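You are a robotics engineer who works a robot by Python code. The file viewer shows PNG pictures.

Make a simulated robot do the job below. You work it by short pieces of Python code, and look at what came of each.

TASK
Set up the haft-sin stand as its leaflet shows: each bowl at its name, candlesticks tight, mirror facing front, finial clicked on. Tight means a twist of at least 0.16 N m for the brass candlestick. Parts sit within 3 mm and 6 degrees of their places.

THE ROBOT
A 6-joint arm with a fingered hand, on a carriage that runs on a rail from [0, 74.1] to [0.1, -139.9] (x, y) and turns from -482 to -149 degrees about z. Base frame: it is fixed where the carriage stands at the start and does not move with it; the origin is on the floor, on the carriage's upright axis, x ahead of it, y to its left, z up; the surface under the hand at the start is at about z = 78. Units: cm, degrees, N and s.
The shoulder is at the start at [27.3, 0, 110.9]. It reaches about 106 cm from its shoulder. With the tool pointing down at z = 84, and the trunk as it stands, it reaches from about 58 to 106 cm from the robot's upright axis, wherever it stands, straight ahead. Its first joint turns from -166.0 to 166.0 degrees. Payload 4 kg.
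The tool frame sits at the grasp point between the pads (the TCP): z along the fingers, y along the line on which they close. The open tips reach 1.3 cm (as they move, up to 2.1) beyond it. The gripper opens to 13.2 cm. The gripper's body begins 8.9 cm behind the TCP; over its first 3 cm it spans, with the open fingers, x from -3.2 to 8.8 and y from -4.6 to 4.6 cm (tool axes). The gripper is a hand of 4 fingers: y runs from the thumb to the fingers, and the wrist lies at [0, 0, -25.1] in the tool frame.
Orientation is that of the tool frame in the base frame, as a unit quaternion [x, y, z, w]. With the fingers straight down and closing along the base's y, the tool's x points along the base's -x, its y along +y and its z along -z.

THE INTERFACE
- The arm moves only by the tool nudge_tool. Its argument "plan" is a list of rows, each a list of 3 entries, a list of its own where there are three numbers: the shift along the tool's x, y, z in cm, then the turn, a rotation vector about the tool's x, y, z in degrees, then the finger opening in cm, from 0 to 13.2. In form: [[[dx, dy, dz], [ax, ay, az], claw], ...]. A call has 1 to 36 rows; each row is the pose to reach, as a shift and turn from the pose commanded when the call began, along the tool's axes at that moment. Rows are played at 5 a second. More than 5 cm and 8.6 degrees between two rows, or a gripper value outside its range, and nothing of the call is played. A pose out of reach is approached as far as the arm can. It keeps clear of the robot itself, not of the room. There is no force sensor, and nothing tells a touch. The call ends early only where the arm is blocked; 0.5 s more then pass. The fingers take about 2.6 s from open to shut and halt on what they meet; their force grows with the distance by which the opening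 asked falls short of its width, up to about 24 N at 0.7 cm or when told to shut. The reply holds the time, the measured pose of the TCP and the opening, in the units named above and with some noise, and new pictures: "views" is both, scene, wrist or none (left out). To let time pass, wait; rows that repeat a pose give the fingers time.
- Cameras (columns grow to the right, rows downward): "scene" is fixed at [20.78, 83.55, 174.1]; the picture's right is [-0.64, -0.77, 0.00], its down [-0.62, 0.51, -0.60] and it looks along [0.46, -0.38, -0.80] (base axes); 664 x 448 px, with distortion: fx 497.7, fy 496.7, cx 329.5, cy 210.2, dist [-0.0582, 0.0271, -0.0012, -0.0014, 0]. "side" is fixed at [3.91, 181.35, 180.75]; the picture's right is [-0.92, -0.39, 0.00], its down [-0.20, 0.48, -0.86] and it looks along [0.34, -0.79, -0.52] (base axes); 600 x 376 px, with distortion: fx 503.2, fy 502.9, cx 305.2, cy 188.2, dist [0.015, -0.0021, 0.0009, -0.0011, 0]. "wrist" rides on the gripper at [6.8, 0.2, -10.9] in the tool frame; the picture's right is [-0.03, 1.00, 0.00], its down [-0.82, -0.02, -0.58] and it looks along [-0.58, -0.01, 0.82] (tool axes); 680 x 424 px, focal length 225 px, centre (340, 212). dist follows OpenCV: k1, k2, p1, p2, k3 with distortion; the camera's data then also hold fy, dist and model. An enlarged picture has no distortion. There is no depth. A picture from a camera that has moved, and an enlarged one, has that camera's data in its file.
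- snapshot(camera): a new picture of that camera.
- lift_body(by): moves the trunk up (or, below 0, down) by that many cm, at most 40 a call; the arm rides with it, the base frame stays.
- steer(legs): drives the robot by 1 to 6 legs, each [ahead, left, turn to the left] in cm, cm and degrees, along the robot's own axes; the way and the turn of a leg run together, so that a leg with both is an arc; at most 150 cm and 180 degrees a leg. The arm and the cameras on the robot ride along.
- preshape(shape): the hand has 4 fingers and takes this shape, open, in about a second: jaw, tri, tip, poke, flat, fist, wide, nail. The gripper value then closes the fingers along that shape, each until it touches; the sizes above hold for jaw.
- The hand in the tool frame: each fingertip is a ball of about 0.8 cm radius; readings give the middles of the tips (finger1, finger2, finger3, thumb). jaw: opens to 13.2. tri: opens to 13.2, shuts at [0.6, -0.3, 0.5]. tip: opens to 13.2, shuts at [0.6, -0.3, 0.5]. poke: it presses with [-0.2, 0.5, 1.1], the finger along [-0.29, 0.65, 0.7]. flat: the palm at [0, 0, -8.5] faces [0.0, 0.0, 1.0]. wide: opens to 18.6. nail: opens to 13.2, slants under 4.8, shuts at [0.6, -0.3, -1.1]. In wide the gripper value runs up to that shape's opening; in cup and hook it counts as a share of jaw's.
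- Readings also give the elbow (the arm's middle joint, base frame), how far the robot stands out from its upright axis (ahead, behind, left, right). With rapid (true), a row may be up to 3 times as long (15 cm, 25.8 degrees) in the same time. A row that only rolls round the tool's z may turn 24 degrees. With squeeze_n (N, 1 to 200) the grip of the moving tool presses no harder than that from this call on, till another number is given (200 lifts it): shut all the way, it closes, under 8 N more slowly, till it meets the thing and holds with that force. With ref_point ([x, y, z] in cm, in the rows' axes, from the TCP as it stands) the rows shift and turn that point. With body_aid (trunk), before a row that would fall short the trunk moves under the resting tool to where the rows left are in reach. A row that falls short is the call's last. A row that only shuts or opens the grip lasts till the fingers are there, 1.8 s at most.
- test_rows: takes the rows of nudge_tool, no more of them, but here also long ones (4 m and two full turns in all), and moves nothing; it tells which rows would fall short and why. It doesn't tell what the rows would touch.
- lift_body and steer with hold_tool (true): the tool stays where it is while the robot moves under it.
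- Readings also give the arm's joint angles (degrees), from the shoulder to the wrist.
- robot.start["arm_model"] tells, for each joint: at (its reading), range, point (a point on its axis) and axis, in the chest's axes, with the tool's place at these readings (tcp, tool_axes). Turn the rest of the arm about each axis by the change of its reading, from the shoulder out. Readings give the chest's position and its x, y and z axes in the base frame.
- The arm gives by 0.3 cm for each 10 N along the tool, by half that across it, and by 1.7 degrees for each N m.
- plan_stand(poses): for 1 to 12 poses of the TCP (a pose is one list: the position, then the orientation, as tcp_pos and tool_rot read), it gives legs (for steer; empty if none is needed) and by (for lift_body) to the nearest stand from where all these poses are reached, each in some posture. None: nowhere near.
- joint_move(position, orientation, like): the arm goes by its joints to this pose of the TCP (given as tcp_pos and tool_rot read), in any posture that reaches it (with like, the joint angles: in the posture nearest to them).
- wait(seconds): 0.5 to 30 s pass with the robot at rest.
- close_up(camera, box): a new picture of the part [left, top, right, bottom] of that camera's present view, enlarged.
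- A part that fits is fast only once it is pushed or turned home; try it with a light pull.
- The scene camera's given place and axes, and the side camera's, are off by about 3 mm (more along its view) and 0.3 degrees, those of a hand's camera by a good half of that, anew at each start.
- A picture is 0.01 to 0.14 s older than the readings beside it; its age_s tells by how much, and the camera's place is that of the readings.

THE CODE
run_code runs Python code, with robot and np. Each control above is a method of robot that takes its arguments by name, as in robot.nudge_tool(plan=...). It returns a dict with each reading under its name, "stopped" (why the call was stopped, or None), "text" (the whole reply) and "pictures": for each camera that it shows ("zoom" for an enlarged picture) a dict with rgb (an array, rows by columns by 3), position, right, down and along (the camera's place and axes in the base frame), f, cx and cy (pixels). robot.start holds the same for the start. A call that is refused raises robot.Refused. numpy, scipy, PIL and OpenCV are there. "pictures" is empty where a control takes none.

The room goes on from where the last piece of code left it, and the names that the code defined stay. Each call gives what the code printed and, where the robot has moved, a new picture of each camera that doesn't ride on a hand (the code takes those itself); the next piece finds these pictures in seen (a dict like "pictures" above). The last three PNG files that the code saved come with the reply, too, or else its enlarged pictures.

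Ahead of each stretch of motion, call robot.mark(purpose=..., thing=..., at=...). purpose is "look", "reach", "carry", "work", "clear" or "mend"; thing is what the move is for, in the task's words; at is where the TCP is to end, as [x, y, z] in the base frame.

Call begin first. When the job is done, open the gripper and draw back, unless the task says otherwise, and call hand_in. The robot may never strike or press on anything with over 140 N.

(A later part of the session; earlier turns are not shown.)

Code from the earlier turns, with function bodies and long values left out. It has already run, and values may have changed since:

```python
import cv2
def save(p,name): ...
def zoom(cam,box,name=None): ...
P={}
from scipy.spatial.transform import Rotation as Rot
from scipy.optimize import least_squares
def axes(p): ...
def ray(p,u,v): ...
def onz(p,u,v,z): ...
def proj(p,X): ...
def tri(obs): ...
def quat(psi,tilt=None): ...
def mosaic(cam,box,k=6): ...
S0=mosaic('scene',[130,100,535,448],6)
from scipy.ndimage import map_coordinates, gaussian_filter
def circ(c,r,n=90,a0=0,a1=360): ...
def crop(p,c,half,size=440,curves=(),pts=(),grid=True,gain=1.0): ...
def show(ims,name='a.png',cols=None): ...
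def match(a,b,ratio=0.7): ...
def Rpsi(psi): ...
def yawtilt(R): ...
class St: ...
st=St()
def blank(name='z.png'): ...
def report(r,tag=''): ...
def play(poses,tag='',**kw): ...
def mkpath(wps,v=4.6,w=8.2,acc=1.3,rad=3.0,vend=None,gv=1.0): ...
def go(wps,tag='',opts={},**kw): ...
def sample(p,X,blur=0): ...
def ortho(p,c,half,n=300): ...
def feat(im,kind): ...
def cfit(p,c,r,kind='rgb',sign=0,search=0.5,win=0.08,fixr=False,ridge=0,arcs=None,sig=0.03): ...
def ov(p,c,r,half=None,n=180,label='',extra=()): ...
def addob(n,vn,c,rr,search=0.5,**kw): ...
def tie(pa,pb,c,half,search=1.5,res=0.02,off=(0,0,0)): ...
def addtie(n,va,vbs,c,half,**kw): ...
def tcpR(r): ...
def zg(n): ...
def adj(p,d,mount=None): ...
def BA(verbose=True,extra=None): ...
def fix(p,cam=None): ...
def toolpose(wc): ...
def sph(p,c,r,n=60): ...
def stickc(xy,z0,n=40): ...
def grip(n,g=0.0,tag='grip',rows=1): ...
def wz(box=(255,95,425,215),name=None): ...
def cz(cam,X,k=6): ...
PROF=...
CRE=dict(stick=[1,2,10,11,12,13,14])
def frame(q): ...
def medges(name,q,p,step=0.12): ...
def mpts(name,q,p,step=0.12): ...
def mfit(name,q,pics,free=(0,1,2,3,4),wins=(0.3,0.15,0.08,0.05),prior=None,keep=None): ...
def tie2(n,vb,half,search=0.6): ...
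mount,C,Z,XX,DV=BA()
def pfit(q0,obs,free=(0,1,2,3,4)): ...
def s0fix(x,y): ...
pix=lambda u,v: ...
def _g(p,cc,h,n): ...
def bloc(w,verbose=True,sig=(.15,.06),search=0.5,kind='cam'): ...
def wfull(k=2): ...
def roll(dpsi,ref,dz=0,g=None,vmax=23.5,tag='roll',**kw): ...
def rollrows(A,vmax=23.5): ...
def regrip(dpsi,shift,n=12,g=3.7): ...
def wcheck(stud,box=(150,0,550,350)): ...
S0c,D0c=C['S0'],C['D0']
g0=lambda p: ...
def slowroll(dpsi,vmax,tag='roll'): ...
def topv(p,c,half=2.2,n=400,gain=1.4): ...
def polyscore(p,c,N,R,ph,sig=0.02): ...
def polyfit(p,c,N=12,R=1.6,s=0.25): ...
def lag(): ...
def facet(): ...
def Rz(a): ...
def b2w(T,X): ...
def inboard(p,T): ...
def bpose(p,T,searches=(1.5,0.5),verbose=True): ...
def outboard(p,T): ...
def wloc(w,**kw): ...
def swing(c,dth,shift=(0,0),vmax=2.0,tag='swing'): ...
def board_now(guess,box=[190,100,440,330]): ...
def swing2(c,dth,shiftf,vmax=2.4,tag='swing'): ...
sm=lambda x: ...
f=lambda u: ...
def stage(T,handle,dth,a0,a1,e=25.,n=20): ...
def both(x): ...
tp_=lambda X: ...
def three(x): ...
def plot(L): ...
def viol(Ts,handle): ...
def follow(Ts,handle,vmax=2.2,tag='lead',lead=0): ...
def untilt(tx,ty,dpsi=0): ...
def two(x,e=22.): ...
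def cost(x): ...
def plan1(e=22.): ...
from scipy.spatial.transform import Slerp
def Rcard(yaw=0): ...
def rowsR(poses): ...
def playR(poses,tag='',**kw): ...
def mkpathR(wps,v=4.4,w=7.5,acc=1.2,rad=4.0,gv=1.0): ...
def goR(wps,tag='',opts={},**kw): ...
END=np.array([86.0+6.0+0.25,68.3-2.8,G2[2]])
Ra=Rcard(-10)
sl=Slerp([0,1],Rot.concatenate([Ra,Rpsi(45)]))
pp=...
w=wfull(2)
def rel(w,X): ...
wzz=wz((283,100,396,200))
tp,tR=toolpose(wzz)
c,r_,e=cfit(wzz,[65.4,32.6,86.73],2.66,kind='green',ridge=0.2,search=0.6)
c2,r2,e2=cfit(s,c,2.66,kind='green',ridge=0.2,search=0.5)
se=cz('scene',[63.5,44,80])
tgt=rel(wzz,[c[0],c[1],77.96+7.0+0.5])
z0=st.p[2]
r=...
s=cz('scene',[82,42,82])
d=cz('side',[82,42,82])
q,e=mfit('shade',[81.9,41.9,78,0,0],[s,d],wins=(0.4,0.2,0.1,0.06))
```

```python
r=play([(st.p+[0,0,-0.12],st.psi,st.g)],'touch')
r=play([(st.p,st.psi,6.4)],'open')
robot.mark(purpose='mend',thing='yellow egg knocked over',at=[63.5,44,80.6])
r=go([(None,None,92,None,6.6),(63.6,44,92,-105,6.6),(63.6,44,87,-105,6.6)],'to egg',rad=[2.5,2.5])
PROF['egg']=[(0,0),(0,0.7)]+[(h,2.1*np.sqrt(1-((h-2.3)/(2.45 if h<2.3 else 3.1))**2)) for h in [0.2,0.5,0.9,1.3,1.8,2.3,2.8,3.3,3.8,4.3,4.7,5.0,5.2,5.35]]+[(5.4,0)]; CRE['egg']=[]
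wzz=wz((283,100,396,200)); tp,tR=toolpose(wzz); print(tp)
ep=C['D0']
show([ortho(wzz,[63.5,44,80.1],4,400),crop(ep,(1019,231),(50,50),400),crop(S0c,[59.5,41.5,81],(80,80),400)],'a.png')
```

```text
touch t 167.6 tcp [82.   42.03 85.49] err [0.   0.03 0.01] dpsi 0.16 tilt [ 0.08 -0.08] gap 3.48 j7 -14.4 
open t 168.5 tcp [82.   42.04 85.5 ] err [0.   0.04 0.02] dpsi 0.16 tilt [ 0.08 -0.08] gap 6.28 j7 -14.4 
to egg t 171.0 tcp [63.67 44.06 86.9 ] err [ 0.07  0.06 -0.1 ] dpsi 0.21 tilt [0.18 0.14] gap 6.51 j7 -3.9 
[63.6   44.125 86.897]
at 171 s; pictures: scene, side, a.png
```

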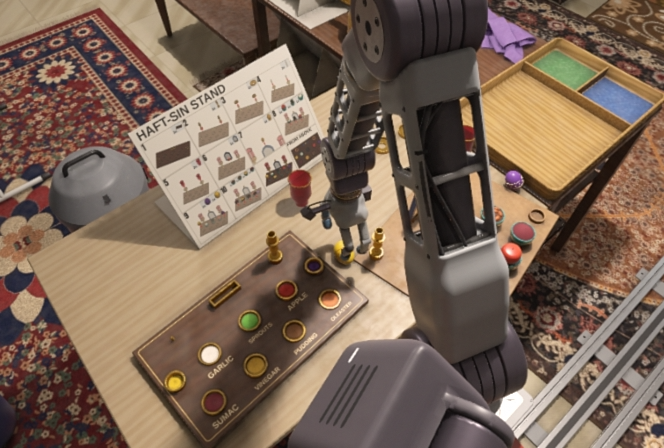

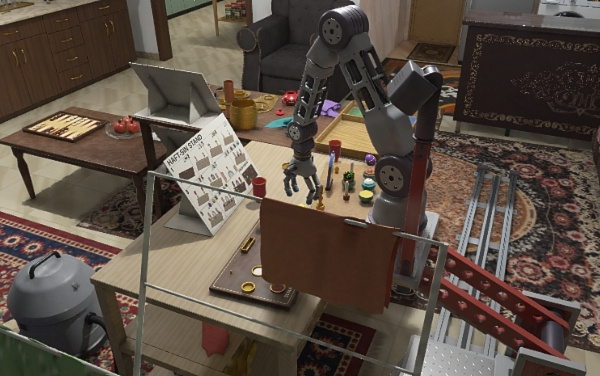

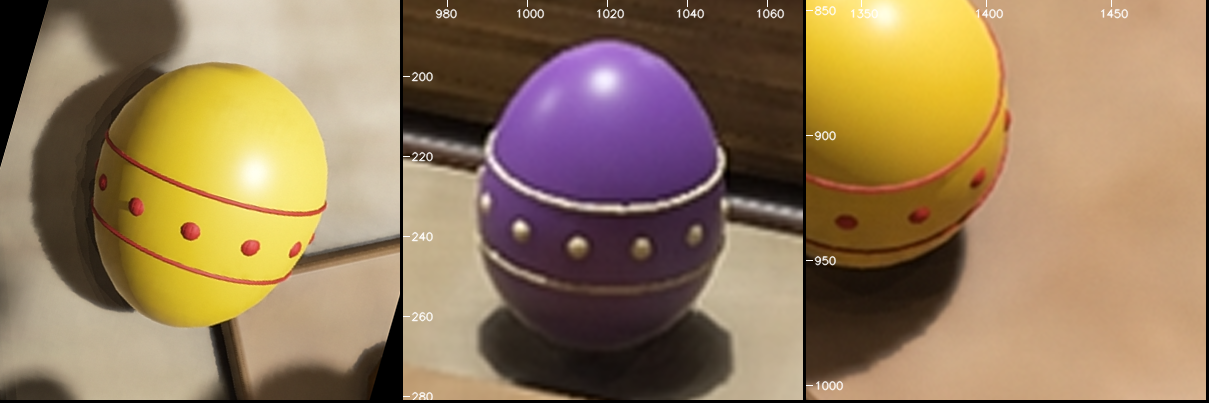

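```python
tgt=rel(wzz,[63.58,43.85,80.45])
r=go([(tgt[0],tgt[1],84,-107,6.2),(*tgt,-107,5.8,1.4)],'down',rad=1.5)
r=grip(5,3.0)
w=wfull(1); z0=st.p[2]
r=go([(None,None,z0+1.5,None,None,0.8),(64.5,43.5,z0+4.5,None,None)],'lift',rad=0.7,acc=0.8); print(r['fingertips'])
wzz=wz((255,110,425,260)); show([w['rgb'],wzz['rgb']],'a.png')
```

```text
down t 172.5 tcp [63.51 43.64 80.54] err [-0.07  -0.085 -0.013] dpsi 0.33 tilt [0.18 0.14] gap 5.84 j7 -3.4 
grip t 173.8 tcp [63.53 43.73 80.59] err [-0.05   0.005  0.037] dpsi 0.33 tilt [0.18 0.14] gap 3.28 j7 -3.4 
[[1.76, 2.6, 0.5], [-1.8, 2.0, 0.49], [-1.73, -2.32, 0.4], [1.93, -2.26, 0.5]]
lift t 175.3 tcp [64.42 43.59 85.02] err [-0.08   0.09  -0.033] dpsi 0.33 tilt [0.18 0.14] gap 3.36 j7 -2.5 
[[1.82, 2.54, 0.44], [-1.8, 2.0, 0.49], [-1.75, -2.55, 0.47], [1.93, -2.26, 0.5]]
at 175 s; pictures: scene, side, a.png
```

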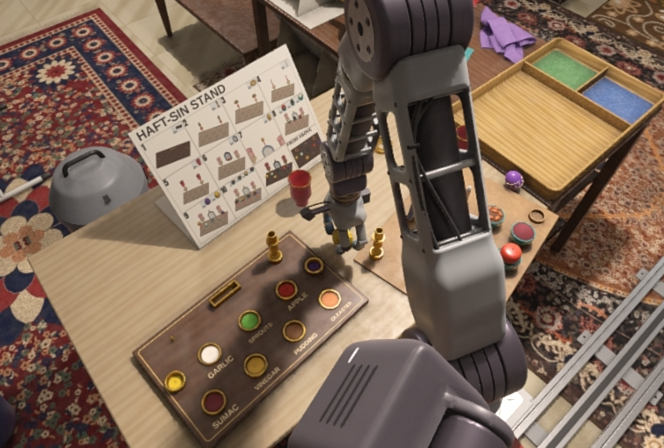

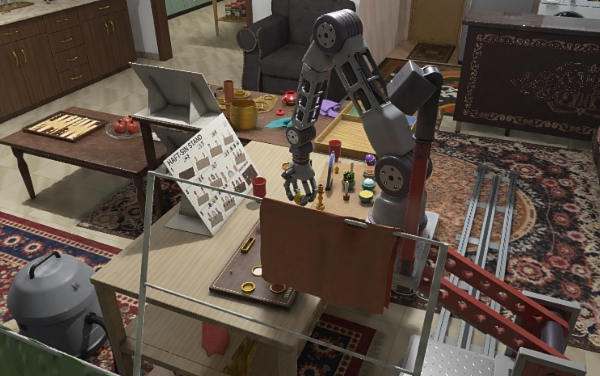

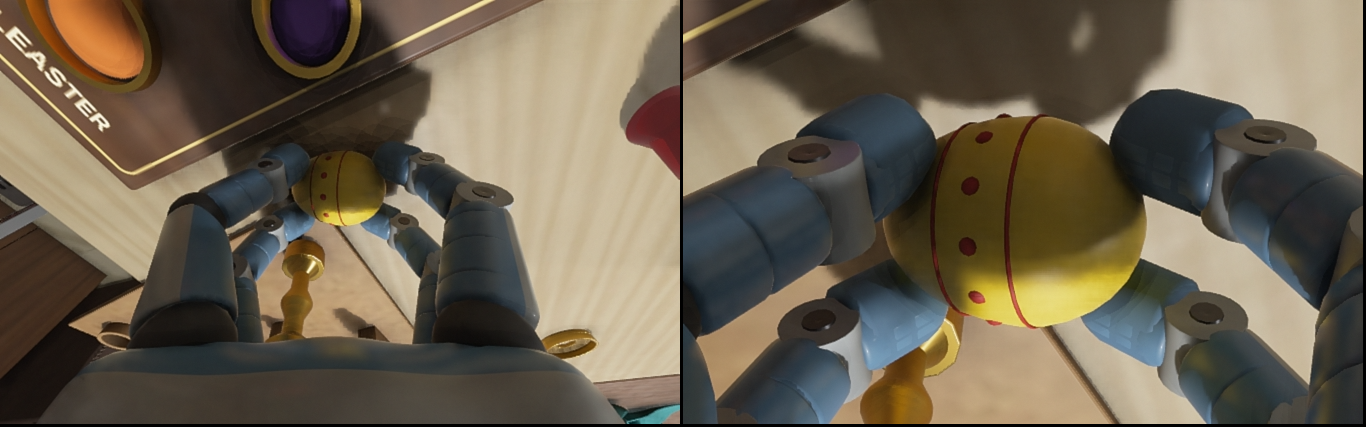

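```python
eggpic=wzz
r=go([(72,36.5,85,-65,None),(82,27,83.5,-12,None),(82,27,80.6,-12,None,0.7)],'egg aside',rad=[3,2],acc=0.8); print(r['fingertips'])
s=cz('scene',[82,27,80]); d=cz('side',[82,27,80])
show([crop(s,[82,27,80],(110,110),360,curves=[sph(s,np.array([81.95,27,80.02]),2.05)]),crop(d,[82,27,80],(70,70),360,curves=[sph(d,np.array([81.95,27,80.02]),2.05)])],'a.png')
```

```text
egg aside t 179.6 tcp [82.06 26.95 80.63] err [ 0.06 -0.05  0.03] dpsi -0.06 tilt [ 0.46 -0.05] gap 3.36 j7 -106.0 
[[1.82, 2.54, 0.44], [-1.8, 2.0, 0.49], [-1.75, -2.55, 0.47], [1.93, -2.26, 0.5]]
at 180 s; pictures: scene, side, a.png
```

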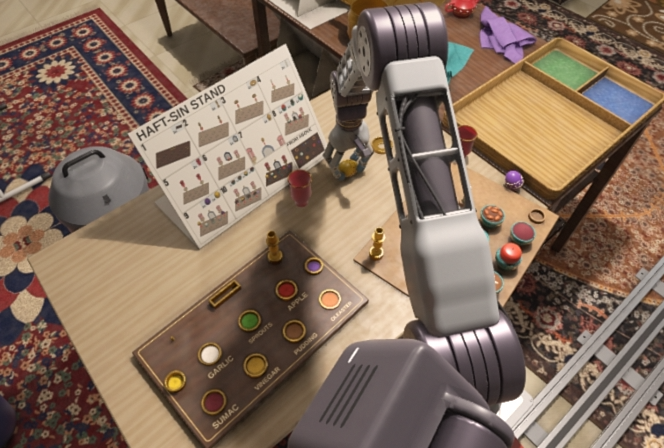

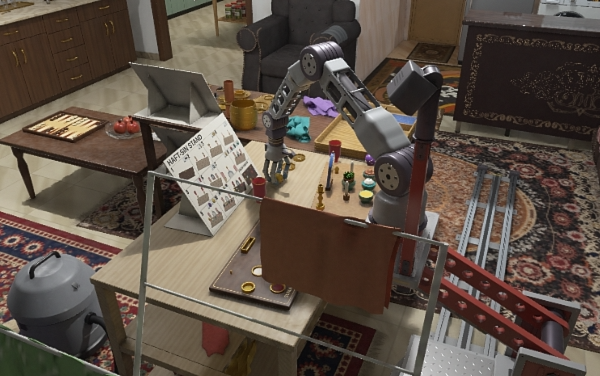

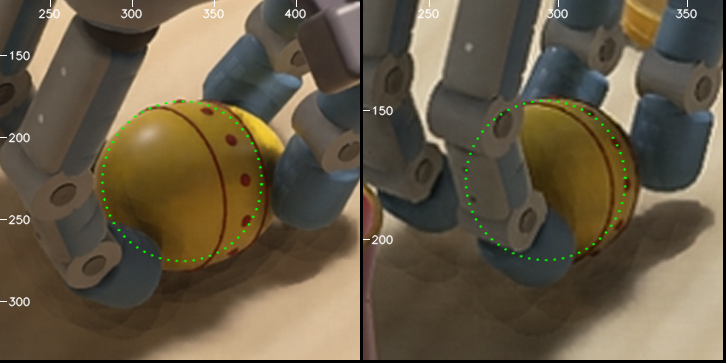

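```python
r=play([(st.p+[0,0,-0.1],st.psi,st.g)],'touch')
r=play([(st.p,st.psi,5.0),(st.p,st.psi,5.4),(st.p,st.psi,5.8)],'open')
robot.mark(purpose='mend',thing='mat pushed out of place',at=[52.2,29,80.5])
r=go([(None,None,90,None,6.2),(74,31,99.5,-25,6.2)],'up',rad=4)
r=robot.preshape(shape='tip'); st.last=r; st.g=13.2; print(r['text'])
w=wfull(1); s=cz('scene',st.p+[0,0,2],4); show([w['rgb'],s['rgb']],'a.png')
```

```text
touch t 179.9 tcp [81.95 26.81 80.63] err [-0.05 -0.19  0.13] dpsi -0.17 tilt [ 0.46 -0.05] gap 3.36 j7 -106.0 
open t 181.7 tcp [81.94 26.82 80.61] err [-0.06 -0.18  0.11] dpsi -0.17 tilt [ 0.46 -0.05] gap 5.68 j7 -106.0 
up t 184.0 tcp [74.02 31.09 99.41] err [ 0.02  0.09 -0.09] dpsi 0.18 tilt [ 0.22 -0.05] gap 6.01 j7 -93.3 
clock: 185.1
tcp_pos: [74.03, 31.09, 99.4]
tool_rot: [0.215, 0.977, 0.001, 0.001]
finger_gap: 12.42
shape: tip
fingertips: [[1.78, 7.44, 0.48], [-1.75, 7.46, 0.54], [-1.81, -7.25, 0.53], [1.87, -7.32, 0.66]]
joint angles: [29.1, 26.5, 0.0, 106.1, 0.0, 47.2, -93.4]
elbow: [47.31, 45.29, 147.13]
trunk travel left (down, up): [-42.5, 20.3]
robot x, y, heading: [0.05, 55.55, 0.7]
stands out: [79.7, 30.0, 41.7, 218.7]
chest position: [27.27, 56.06, 110.92]
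chest axes: [[0.9998, 0.0176, 0.0], [-0.0176, 0.9998, 0.0], [0.0, 0.0, 1.0]]
at 185 s; pictures: scene, side, a.png
```

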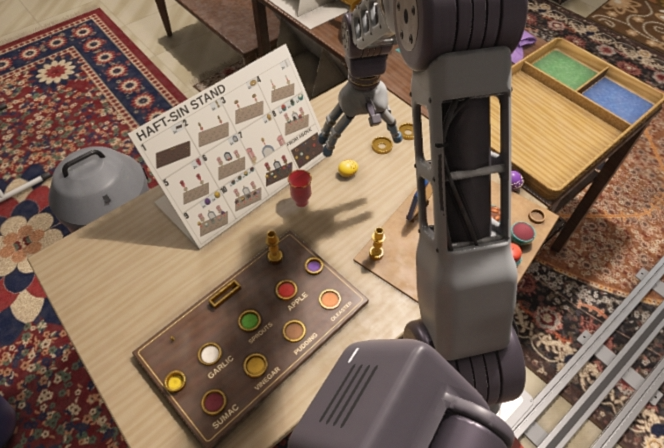

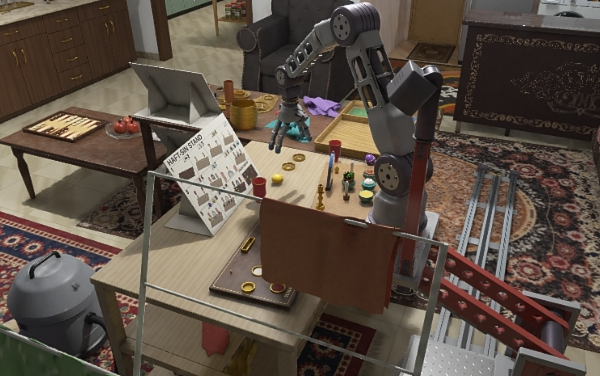

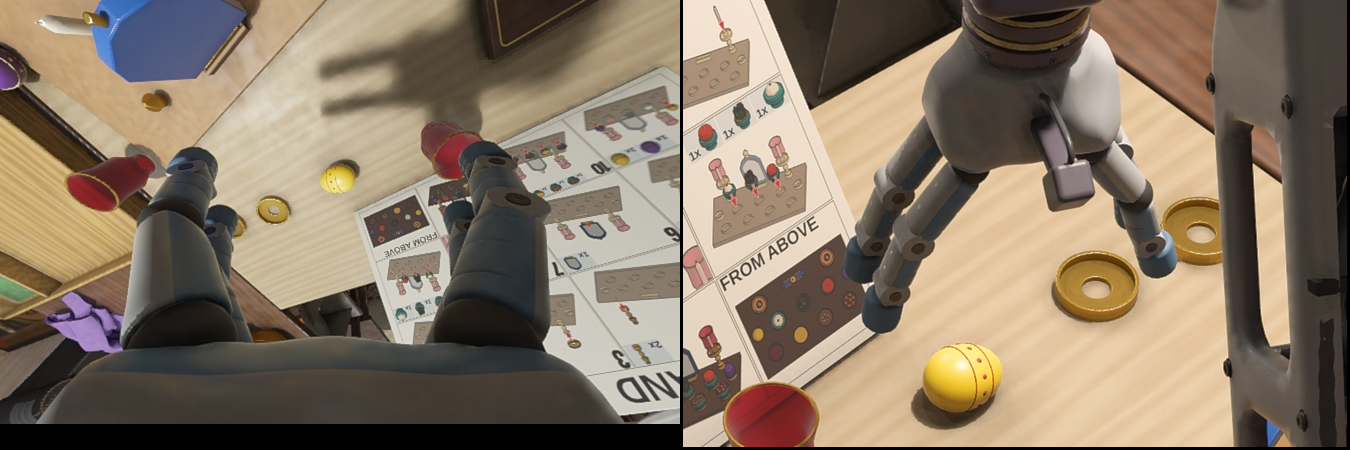

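```python
r=go([(60,32,99.5,-45,6.5),(53,29.5,98.5,-55,4.2),(52.6,29.2,93,-55,4.0)],'to socket',rad=3); print(r['fingertips'],r['joint angles'])
w=wfull(2); show([crop(w,(680,350),(560,350),900)],'a.png')
```

```text
to socket t 188.5 tcp [52.78 29.   92.83] err [ 0.18 -0.2  -0.17] dpsi 0.08 tilt [-0.16 -0.31] gap 3.99 j7 -81.5 
[[1.81, 2.88, 0.49], [-1.75, 2.77, 0.49], [-1.74, -2.78, 0.55], [1.81, -2.77, 0.47]] [47.6, 17.9, 0.0, 136.2, -0.2, 25.7, -81.5]
at 189 s; pictures: scene, side, a.png
```

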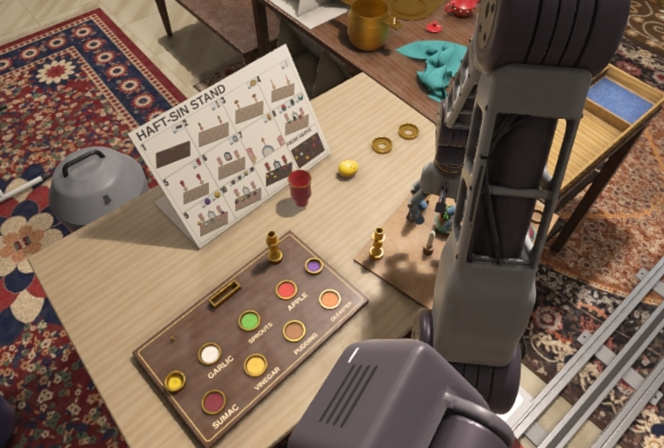

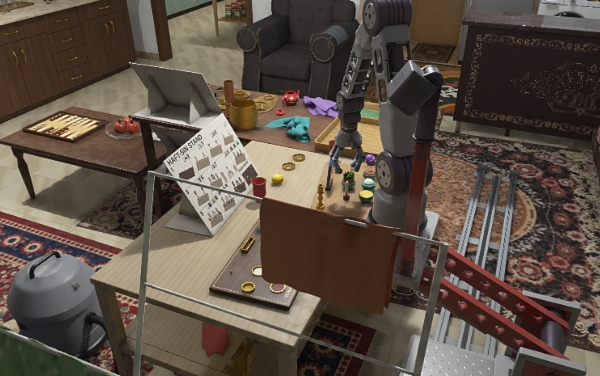

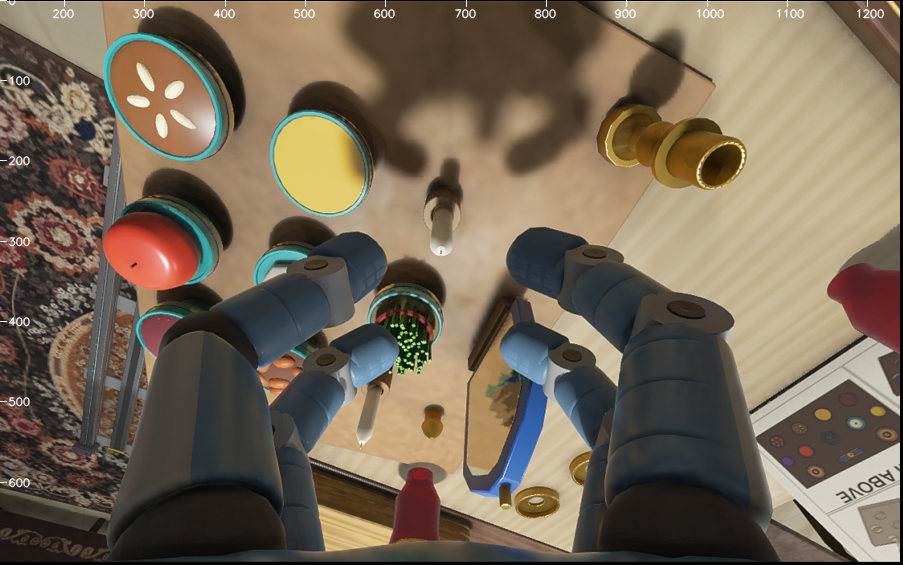

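```python
wzz=wz((283,100,396,171)); tp,tR=toolpose(wzz); print(tp)
d=cz('side',[52,-1.6,80.5]); s=cz('scene',[52,-1.6,80.5])
show([crop(wzz,[52.3,29,83],(170,210),420),crop(d,[52,-1.6,80.5],(70,70),360),crop(s,[52,-1.6,80.5],(90,90),360)],'a.png')
```

```text
[52.641 29.186 92.841]
at 189 s; pictures: a.png
```

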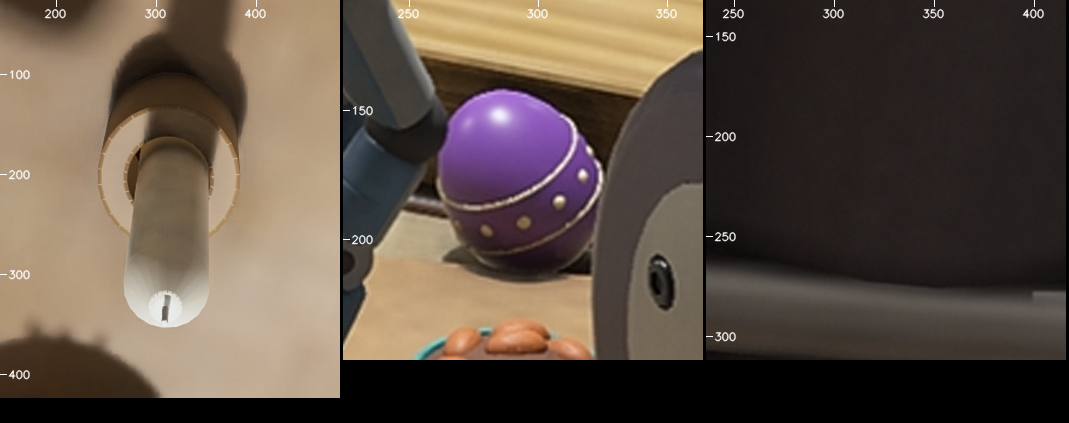

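```python
def eggprof(R,hb,ht,pw,cut):
    a=np.radians(np.r_[np.linspace(-80,0,9),np.linspace(10,84,9)]); h=np.where(a<0,hb*np.sin(a),ht*np.sin(a)); r=R*np.cos(a)*np.where(a>0,1-pw*np.sin(a)**2,1)
    m=h>-hb+cut; return [(h[m][0],0)]+list(zip(h[m],r[m]))+[(ht,0)]
def silh(p,c,col,half=4.0,n=200):
    """outline of the egg in p as rays, by colour"""
    uv=proj(p,c); sc=p['f']/((np.array(c)-p['position'])@p['along']); a=np.radians(np.arange(0,360,6)); rs=np.arange(1.4,3.6,0.02)
    G=uv+np.stack([np.cos(a),np.sin(a)],1)[:,None,:]*(rs*sc)[None,:,None]
    I=cv2.remap(p['rgb'],G[...,0].astype(np.float32),G[...,1].astype(np.float32),cv2.INTER_LINEAR).astype(float); S_=I.sum(-1)+15
    F=(I[...,2]-I[...,1])/S_ if col=='purple' else (I[...,1]-I[...,2])/S_
    g=-gaussian_filter(F,(0,max(1.5,0.7/(sc*0.02))),order=(0,1)); k=g.argmax(1); return G[np.arange(len(a)),k],g.max(1)
def eggdist(p,E,c,ax,par):
    R,hb,ht,pw=par; t=np.radians(np.linspace(-90,90,91)); h=np.where(t<0,hb*np.sin(t),ht*np.sin(t)); r=R*np.cos(t)*np.where(t>0,1-pw*np.sin(t)**2,1)
    d=(np.c_[(E[:,0]-p['cx'])/p['f'],(E[:,1]-p['cy'])/p['f'],np.ones(len(E))])@axes(p); d/=np.linalg.norm(d,axis=1)[:,None]
    u=np.cross(ax,[0.3,0.5,0.8]); u/=np.linalg.norm(u); v=np.cross(ax,u); a=np.linspace(0,2*np.pi,72,endpoint=False)
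    X=(c+h[:,None,None]*ax+r[:,None,None]*(np.cos(a)[:,None]*u+np.sin(a)[:,None]*v)).reshape(-1,3)
    hull=cv2.convexHull(proj(p,X).astype(np.float32)); sc=p['f']/((c-p['position'])@p['along'])
    return np.array([-cv2.pointPolygonTest(hull,(float(x),float(y)),True) for x,y in E])/sc,hull[:,0]
pe,_=tri([(D0c,1019,230),(S0c,*proj(S0,onz(P['s0'],502,188,80.6)))]); print(pe)
pics=[D0c,S0c,C['W0']]; SS=[silh(p,pe,'purple') for p in pics]
f=lambda x:np.concatenate([eggdist(p,E,x[:3],np.array([0,0,1.]),x[3:])[0]*(g>0.3*np.median(g)) for p,(E,g) in zip(pics,SS)])
s_=least_squares(f,[*pe,2.05,2.4,3.0,0.05],loss='cauchy',f_scale=0.03,diff_step=None,x_scale=1,jac=lambda x:np.array([(f(x+e*0.01)-f(x-e*0.01))/0.02 for e in np.eye(7)]).T); print(s_.x,np.median(np.abs(s_.fun)))
EGG=s_.x[3:]; pe0=s_.x[:3]
bands=lambda c,ax,hs=(0.8,-0.72):[c+ax*h+ (circ([0,0,0],2.0,50)@Rot.align_vectors([ax],[[0,0,1]])[0].as_matrix().T) for h in hs]
show([crop(p,pe0,3.3*p['f']/((pe0-p['position'])@p['along']),330,curves=[eggdist(p,E,pe0,np.array([0,0,1.]),EGG)[1]]+bands(pe0,np.array([0,0,1.]))) for p,(E,g) in zip(pics,SS)],'a.png')
```

```text
[51.208  2.035 80.868]
[51.333  1.633 81.551  1.912  3.21   2.069  0.238] 0.03734037777759591
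at 189 s; pictures: a.png
```

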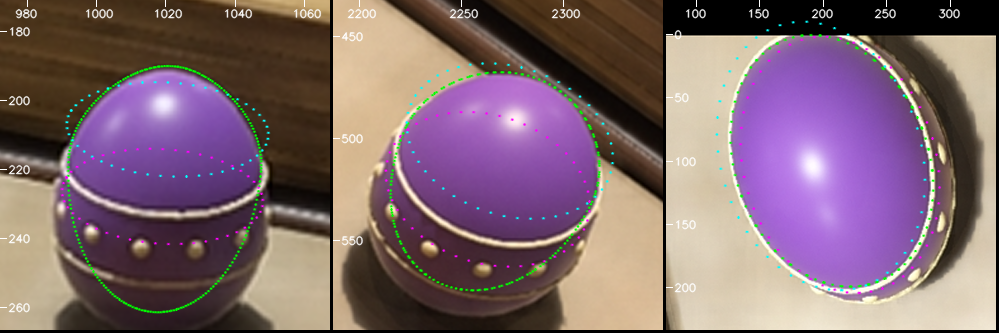

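```python
ED=np.array([(1020.2,191),(1000.8,202.3),(1040.8,203.5),(992.5,216),(1047.5,217.3),(988.3,234.8),(1049.3,236),(993.3,254.8),(1043.3,256),(1005.8,265.3),(1020.8,268.5)])
def numls(f,x0,eps=0.01,**kw):
    x0=np.array(x0,float); eps=np.broadcast_to(eps,x0.shape)
    return least_squares(f,x0,jac=lambda x:np.array([(f(x+e*h)-f(x-e*h))/(2*h) for e,h in zip(np.eye(len(x)),eps)]).T,**kw)
cb=[cfit(p,[51.2,1.8,81.2],2.0,kind='green',ridge=0.12,search=0.6,arcs=a) for p,a in[(S0c,[(30,210)]),(C['W0'],[(0,359)]),(D0c,[(20,200)])]]; print(cb)
ub,e=tri([(p,*proj(p,c[0])) for p,c in zip([S0c,C['W0'],D0c],cb)]); print('upper band',ub,e)
s_=numls(lambda x:np.r_[eggdist(D0c,ED,np.r_[ub[:2],x[0]],np.array([0,0,1.]),x[1:])[0],0.3*(x[0]-x[2]-77.96)],[80.5,2.07,2.5,2.9,0.08]); print(s_.x,s_.fun.round(2))
EGG=s_.x[1:]; pe0=np.r_[ub[:2],s_.x[0]]; hU=ub[2]-pe0[2]; print(hU)
bands=lambda c,ax:[c+ax*h+ (circ([0,0,0],r_,50)@Rot.align_vectors([ax],[[0,0,1]])[0].as_matrix().T) for h,r_ in [(hU,1.99),(hU-1.55,1.99)]]
show([crop(p,pe0,3.3*p['f']/((pe0-p['position'])@p['along']),300,curves=[eggdist(p,ED,pe0,np.array([0,0,1.]),EGG)[1]]+bands(pe0,np.array([0,0,1.]))) for p in pics],'a.png')
```

```text
[(array([51.431,  1.35 , 81.2  ]), np.float64(2.004140163822163), 0.004226050088159973), (array([51.295,  1.538, 81.2  ]), np.float64(2.0240175521389143), 0.0038120211645739344), (array([51.411,  1.23 , 81.2  ]), np.float64(1.9770612038369577), 0.021479624314325464)]
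upper band [51.327  1.582 81.421] [0.037 0.014 0.026]
[80.013  2.112  2.127  3.484  0.03 ] [ 0.   -0.03  0.01 -0.01  0.04 -0.03  0.01 -0.02  0.03 -0.02  0.03 -0.02]
1.4078521053421724
at 189 s; pictures: a.png
```

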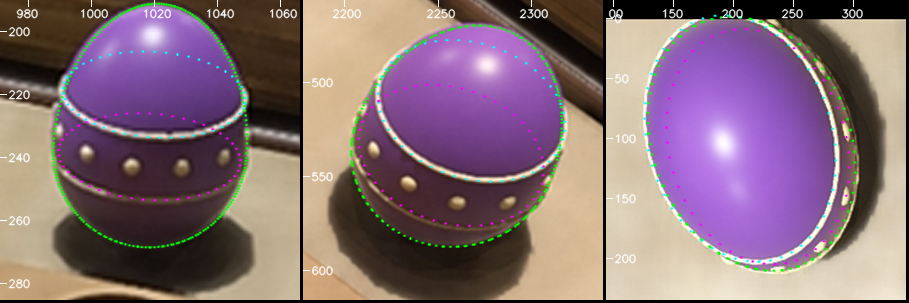

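```python
def axv(tilt,az): t,a=np.radians([tilt,az]); return np.array([np.sin(t)*np.cos(a),np.sin(t)*np.sin(a),np.cos(t)])
def eggfit(obs,c0,t0,a0,zfix=None):
    """obs: list of (p, outline pts, upper band pts, lower band pts)"""
    def f(x):
        c,ax=x[:3],axv(*x[3:]); o=[]; Q=Rot.align_vectors([ax],[[0,0,1]])[0].as_matrix()
        for p,E,U,L in obs:
            if len(E): o+=list(eggdist(p,np.array(E,float),c,ax,EGG)[0])
            sc=p['f']/((c-p['position'])@p['along'])
            for pts,h,r_ in[(U,hU,1.99),(L,hU-1.55,2.14)]:
                X=c+ax*h+circ([0,0,0],r_,720)@Q.T; vis=((X-c-ax*h*0.6)*(p['position']-X)).sum(1)>-0.25*r_*np.linalg.norm(p['position']-c); q=proj(p,X[vis])
                o+=[np.linalg.norm(q-np.array(a),axis=1).min()/sc for a in pts]
        if zfix: o.append((c[2]-zfix)*2)
        return np.array(o)
    s=numls(f,[*c0,t0,a0],eps=np.array([.02,.02,.02,.5,.5]),x_scale=[1,1,1,20,20]); print('egg',s.x.round(2),'rms %.3f'%np.sqrt(np.mean(s.fun**2))); return s.x
def eggov(p,x,size=330):
    c,ax=x[:3],axv(*x[3:]); Q=Rot.align_vectors([ax],[[0,0,1]])[0].as_matrix()
    return crop(p,c+ax*0.6,3.6*p['f']/((c-p['position'])@p['along']),size,curves=[eggdist(p,ED[:1],c,ax,EGG)[1]]+[c+ax*h+circ([0,0,0],r_,50)@Q.T for h,r_ in[(hU,1.99),(hU-1.55,2.14)]],gain=1.3)
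k=70*2/360; cv=lambda L:[(proj(d,[52,-1.6,80.5]).round()[0]-70+(x-343)*k,proj(d,[52,-1.6,80.5]).round()[1]-70+y*k) for x,y in L]
x=eggfit([(d,cv([(505,89),(460,105),(440,160),(443,215),(480,262),(530,274),(580,245),(550,103)]),cv([(478,209),(530,197),(570,160),(575,125)]),cv([(500,253),(550,240),(590,205)]))],[52,-1.5,80.07],35,40,zfix=80.07)
n_=np.array([-0.2165,0.976]); print('gap to mat edge',(np.array([69.7,4.4])-x[:2])@n_)
c,r_,e=cfit(wzz,[52.3,29,80.8],1.2,kind='lum',search=0.4); print(c,r_,e, onz(wzz,309,333,87.2))
show([eggov(d,x),crop(wzz,[52.3,29,83],(170,210),330,curves=[circ(c,r_)])],'a.png')
```

```text
egg [51.99 -1.47 80.07 23.74 46.79] rms 0.040
gap to mat edge 1.8996235481224997
[52.34  28.825 80.8  ] 1.141919585110511 0.00799720325371588 [52.252 29.109 87.2  ]
at 189 s; pictures: a.png
```

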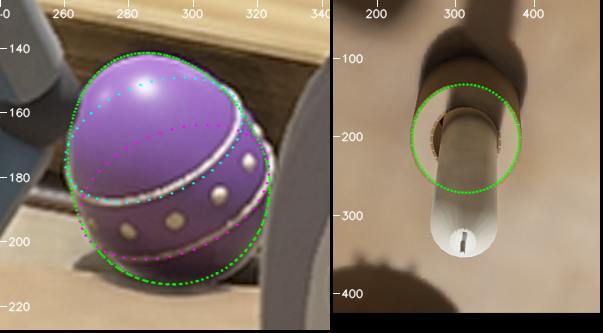

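```python
def toolxy(psi,x,y): return Rpsi(psi).apply([x,y,0])
hold=np.array([52.3,28.93,80.45]); ps=-88
tgt=rel(wzz,hold+toolxy(ps,1.8,0)); print(tgt, onz(w,521,204,82.05))
r=go([(tgt[0],tgt[1],89.5,ps,3.6),(*tgt,ps,3.5,1.8)],'down',rad=1.0)
r=grip(200,1.8)
w0=wfull(1)
r=go([(st.p[0]+1.85,st.p[1]+0.8,None,None,None,0.5)],'test pull'); print(r['fingertips'])
w=wfull(1); show([w0['rgb'],w['rgb']],'a.png')
```

```text
[52.196 30.743 80.609] [45.222 27.854 82.05 ]
down t 191.4 tcp [52.1  30.71 80.59] err [-0.096 -0.033 -0.019] dpsi -0.06 tilt [ 0.16 -0.16] gap 3.49 j7 -47.2 
grip t 192.8 tcp [52.13 30.68 80.61] err [-0.066 -0.063  0.001] dpsi -0.06 tilt [ 0.16 -0.16] gap 1.66 j7 -47.4 
[[1.83, 0.88, 0.14], [-1.82, 1.92, 0.6], [-1.76, -1.72, 0.53], [1.78, -1.21, 0.47]]
test pull t 194.3 tcp [53.7  31.64 80.49] err [-0.346  0.097 -0.119] dpsi -0.22 tilt [0. 0.] gap 1.83 j7 -44.0 
[[1.75, 1.7, 0.47], [-1.74, 1.7, 0.45], [-1.79, -1.97, 0.65], [1.81, -1.67, 0.49]]
at 195 s; pictures: scene, side, a.png
```

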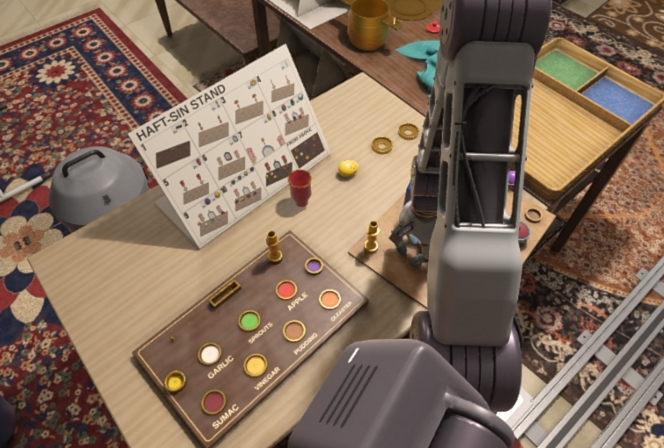

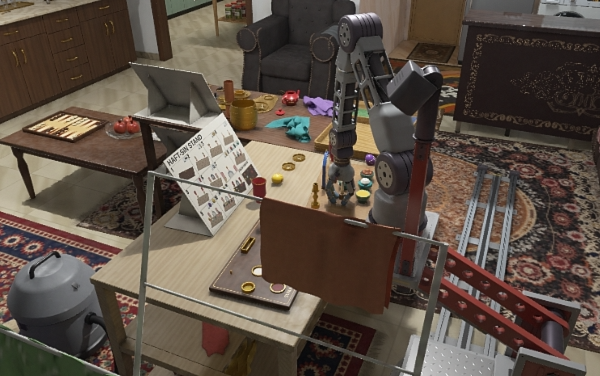

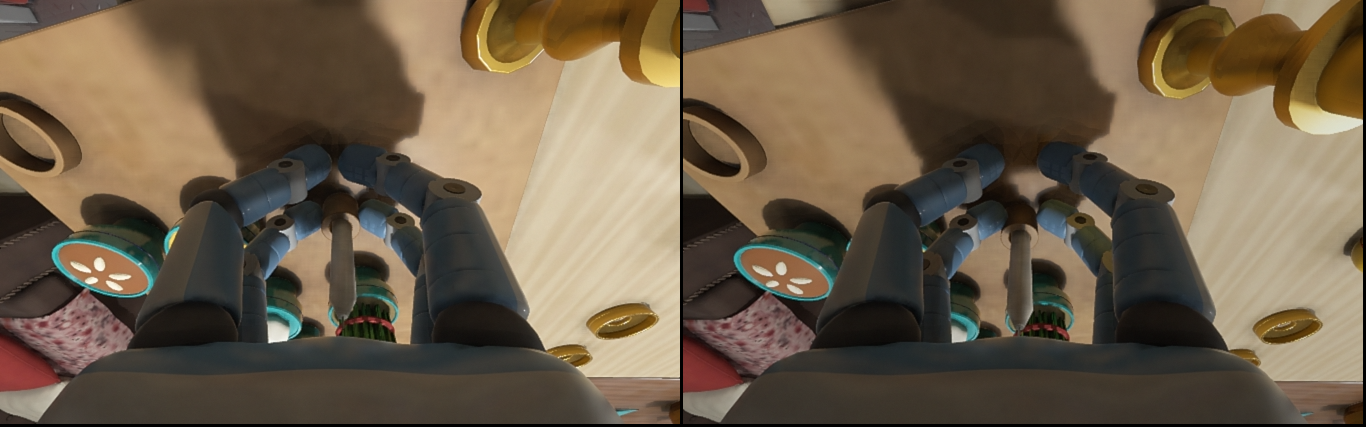

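```python
r=go([(st.p[0]+7.5,st.p[1]+2.4,None,st.psi-5,None,0.9)],'pull mat',acc=0.3); print(r['fingertips'])
def matpose():
    s=fix(mosaic('scene',[300,110,560,300],3)); d=fix(mosaic('side',[290,135,400,215],6)); return s,d
s,d=matpose(); show([crop(s,(390,285),(390,285),600),crop(d,(330,240),(330,240),560)],'a.png')
```

```text
pull mat t 197.7 tcp [61.6  33.99 80.52] err [ 0.054  0.047 -0.089] dpsi 0.25 tilt [ 0.15 -0.33] gap 1.83 j7 -28.1 
[[1.75, 1.7, 0.47], [-1.74, 1.7, 0.45], [-1.78, -1.73, 0.51], [1.81, -1.67, 0.49]]
at 198 s; pictures: scene, side, a.png
```

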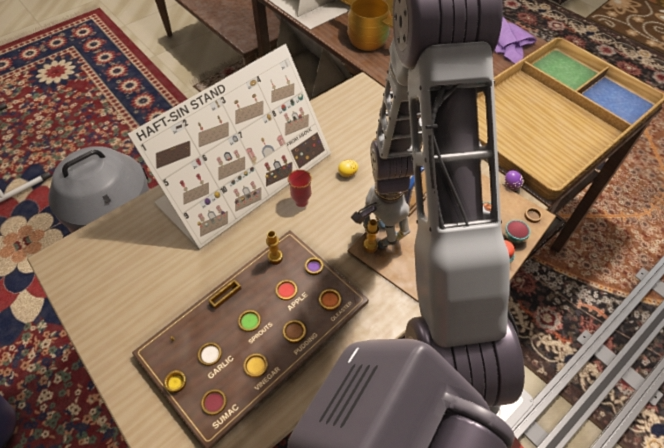

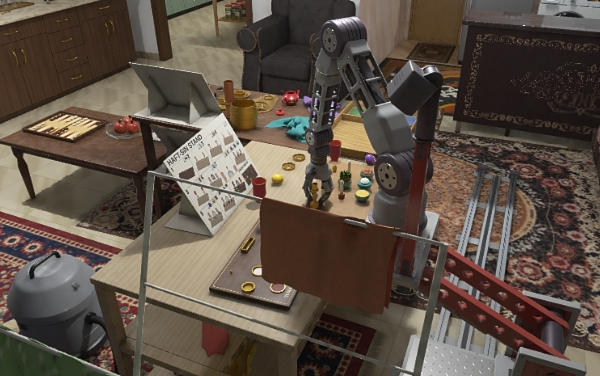

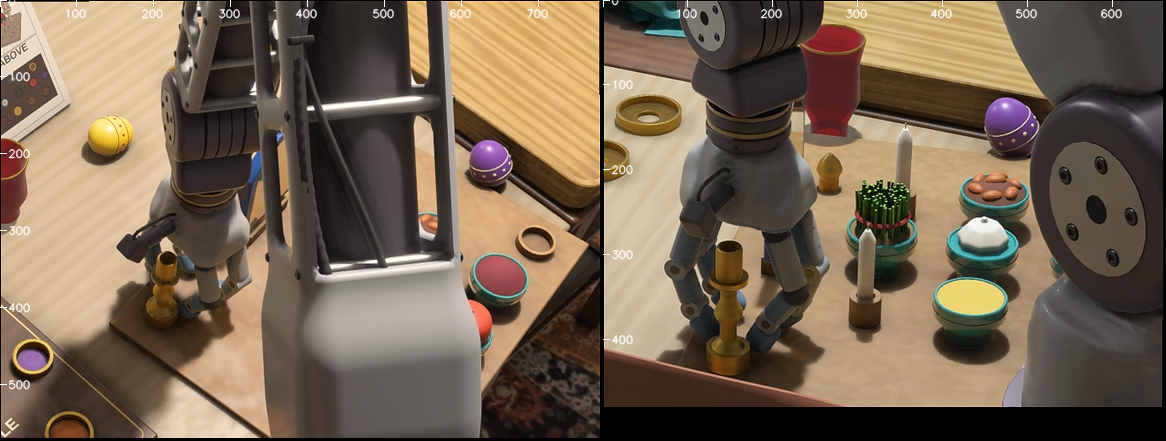

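```python
w=wfull(2); show([crop(w,(680,350),(680,350),1000)],'a.png')
print('LB',onz(s,142,423,78.76),'RF',onz(s,767,317,78.76),'woodA',cfit(s,onz(s,696,314,79.77),1.77,kind='lum',ridge=0.3,search=0.4), 'stickB',tri([(s,215,338),(d,148,291)]),'candleB',onz(d,311,268,87.4))
```

```text
LB [63.7   42.713 78.76 ] RF [39.108 -2.187 78.76 ] woodA (array([42.763,  2.427, 79.77 ]), np.float64(1.7565444035119524), 0.005643906234979346) stickB (array([61.26 , 38.296, 88.662]), array([0.006, 0.006])) candleB [53.917 29.885 87.4  ]
at 198 s; pictures: a.png
```

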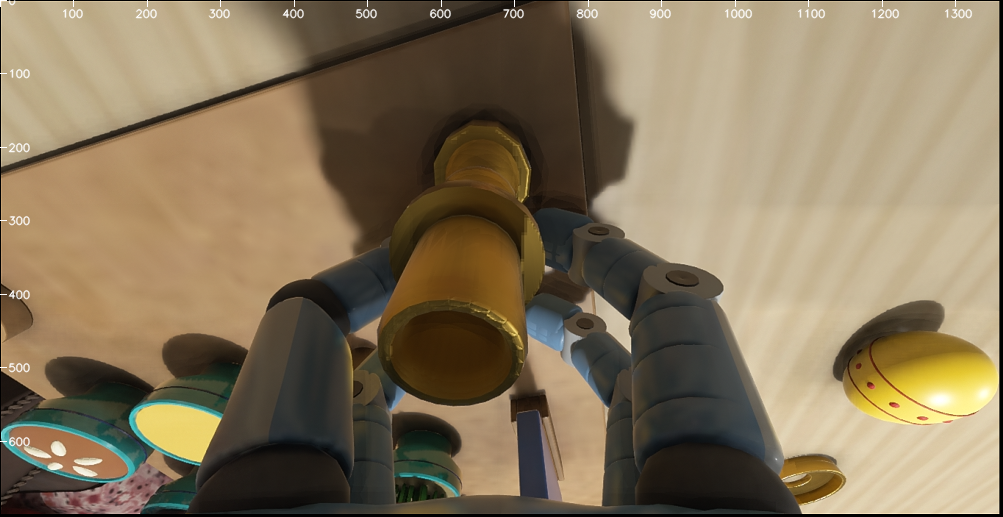

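```python
robot.mark(purpose='mend',thing='mat pushed out of place',at=[42.8,23,79.5])
pp=mkpath([(st.p[0],st.p[1]-0.35,84,None,2.2,1.5),(st.p[0],st.p[1]-0.35,93,None,2.4),(56,31,98.5,-75,4),(44,20,96,-20,10),(32.1,17.9,90,10,13.2),(32.1,17.9,84,10,13.2)],rad=[1,3,4,5,4])
print(len(pp),robot.test_rows(plan=rowsR([(p,Rpsi(a),g) for p,a,g in pp[:36]]))['text'][:100])
r=play(pp,'to front edge')
w=wfull(2); tp,tR=toolpose(w); print(tp,r['joint angles']); edge=np.linspace([39.1,-2.2,78.76],[32.25,37.0,78.76],60); show([crop(w,(680,350),(680,350),900,curves=[edge])],'a.png')
```

```text
21 every row is in reach
fingertips at the last pose, as now bent (base frame): [[30.1, 19.3, 83.4], [3
to front edge t 202.6 tcp [32.02 18.11 83.91] err [-0.08  0.21 -0.09] dpsi -0.59 tilt [-1.77 -0.84] gap 12.5 j7 -172.5 
[31.876 17.758 83.941] [82.6, 31.9, 0.0, 135.3, -8.7, 12.5, -172.5]
at 203 s; pictures: scene, side, a.png
```

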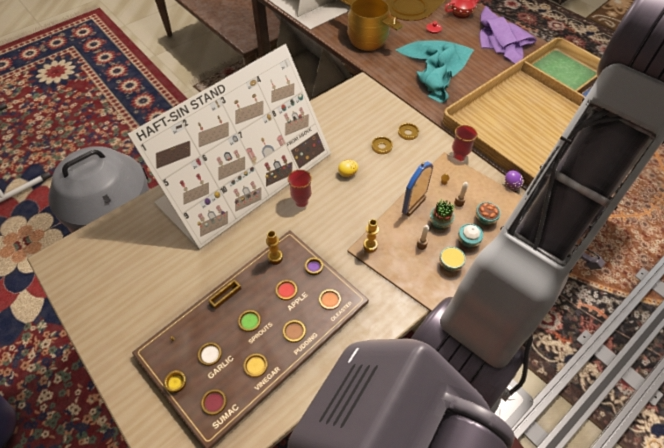

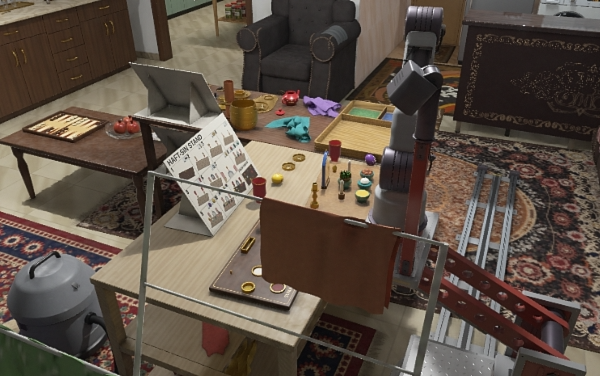

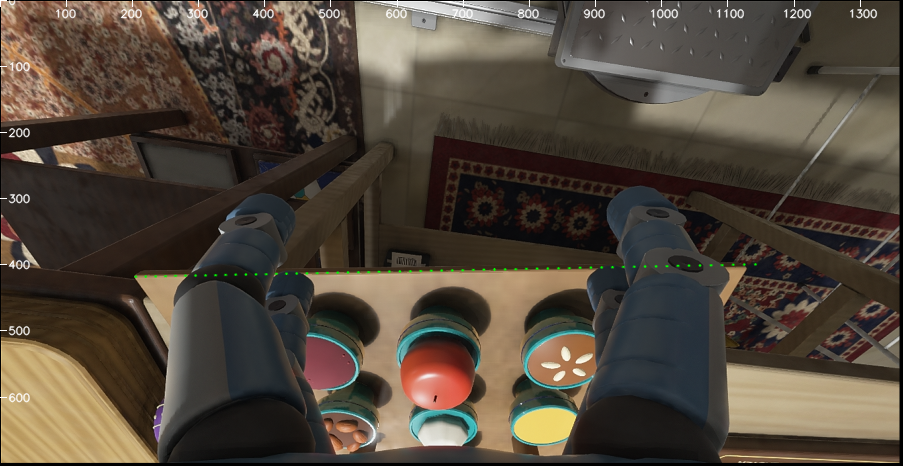

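```python
r=go([(30.6,18.2,82,-5,13.2),(30.6,18.2,79.5,-5,13.2,1.2)],'down',rad=1.0); print(r['joint angles'])
r=go([(31.9,18.4,None,-4,None,0.6),(37.2,21.2,None,0,None,0.7)],'push mat',acc=0.3,rad=1.0); print(r['fingertips'])
w=wfull(2); s=fix(mosaic('scene',[300,110,560,300],3)); show([crop(w,(680,350),(680,350),700),crop(s,(390,285),(390,285),560)],'a.png')
```

```text
down t 204.3 tcp [30.63 18.31 79.46] err [ 0.03  0.11 -0.04] dpsi 0.07 tilt [0.12 0.11] gap 13.2 j7 -172.0 
[86.1, 38.7, 0.0, 134.7, 1.9, 6.5, -172.0]
push mat t 207.3 tcp [37.14 21.27 79.51] err [-0.06  0.07  0.01] dpsi 0.57 tilt [-0.12  0.23] gap 13.21 j7 -164.3 
[[1.77, 7.38, 0.59], [-1.78, 7.4, 0.58], [-1.8, -7.4, 0.47], [1.84, -7.4, 0.47]]
at 207 s; pictures: scene, side, a.png
```

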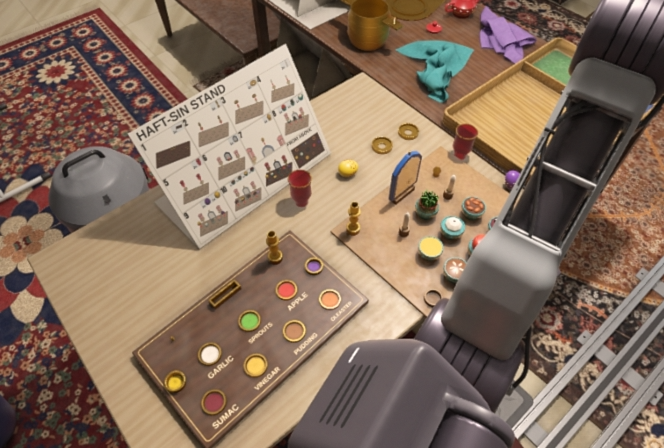

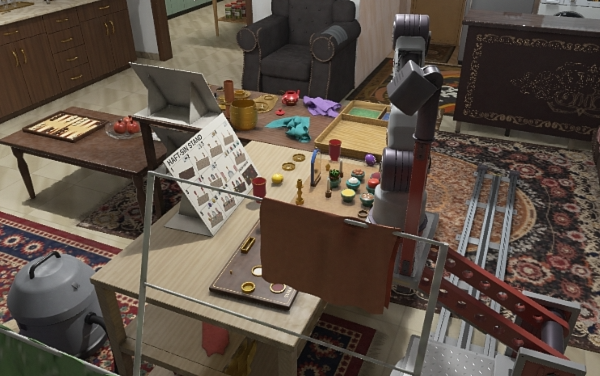

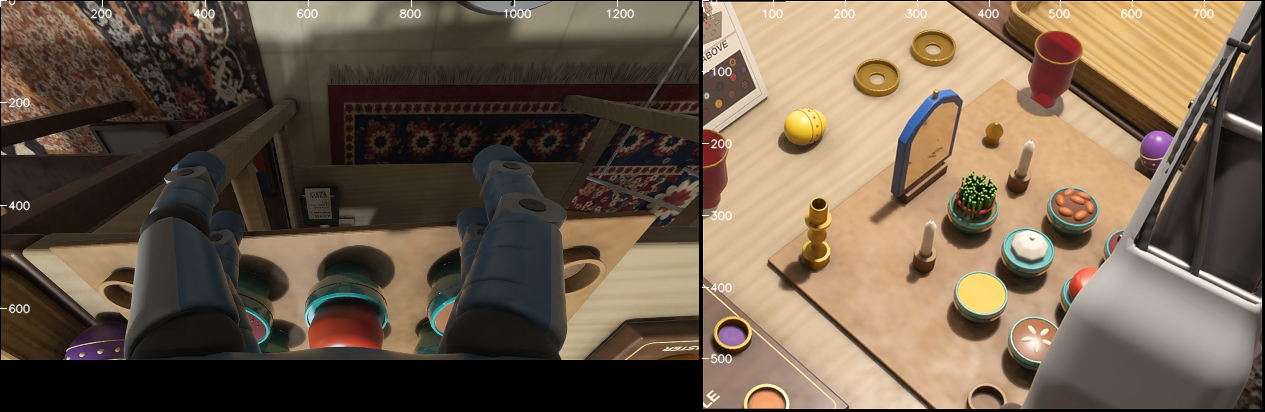

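```python
LB,RB=onz(s,92,363,78.76),onz(s,417,111,78.76); print(LB,RB,np.degrees(np.arctan2(*(LB-RB)[1::-1]))-90)
a=np.radians(np.degrees(np.arctan2(*(LB-RB)[1::-1]))-90); ctr=(LB+RB)/2-15.9*np.array([np.cos(a),np.sin(a),0]); print('centre',ctr)
dx=61.0-ctr[0]; dy=np.clip(25.0-ctr[1],0,0.6*dx); print(dx,dy)
r=go([(st.p[0]+dx+0.35,st.p[1]+dy,None,-0.5,None,0.7)],'push mat',acc=0.3); print(r['fingertips'])
s=fix(mosaic('scene',[290,110,550,300],3)); show([crop(s,(390,285),(390,285),780)],'a.png')
```

```text
[70.369 42.103 78.76 ] [72.564  2.459 78.76 ] 3.1685265570387458
centre [55.591 21.402 78.76 ]
5.40949156705512 3.245694940233072
push mat t 210.1 tcp [42.82 24.44 79.45] err [-0.139 -0.006 -0.05 ] dpsi -0.30 tilt [-0.   -0.11] gap 13.15 j7 -152.2 
[[1.77, 7.38, 0.59], [-1.75, 7.31, 0.48], [-1.82, -7.58, 0.53], [1.84, -7.4, 0.47]]
at 210 s; pictures: scene, side, a.png
```

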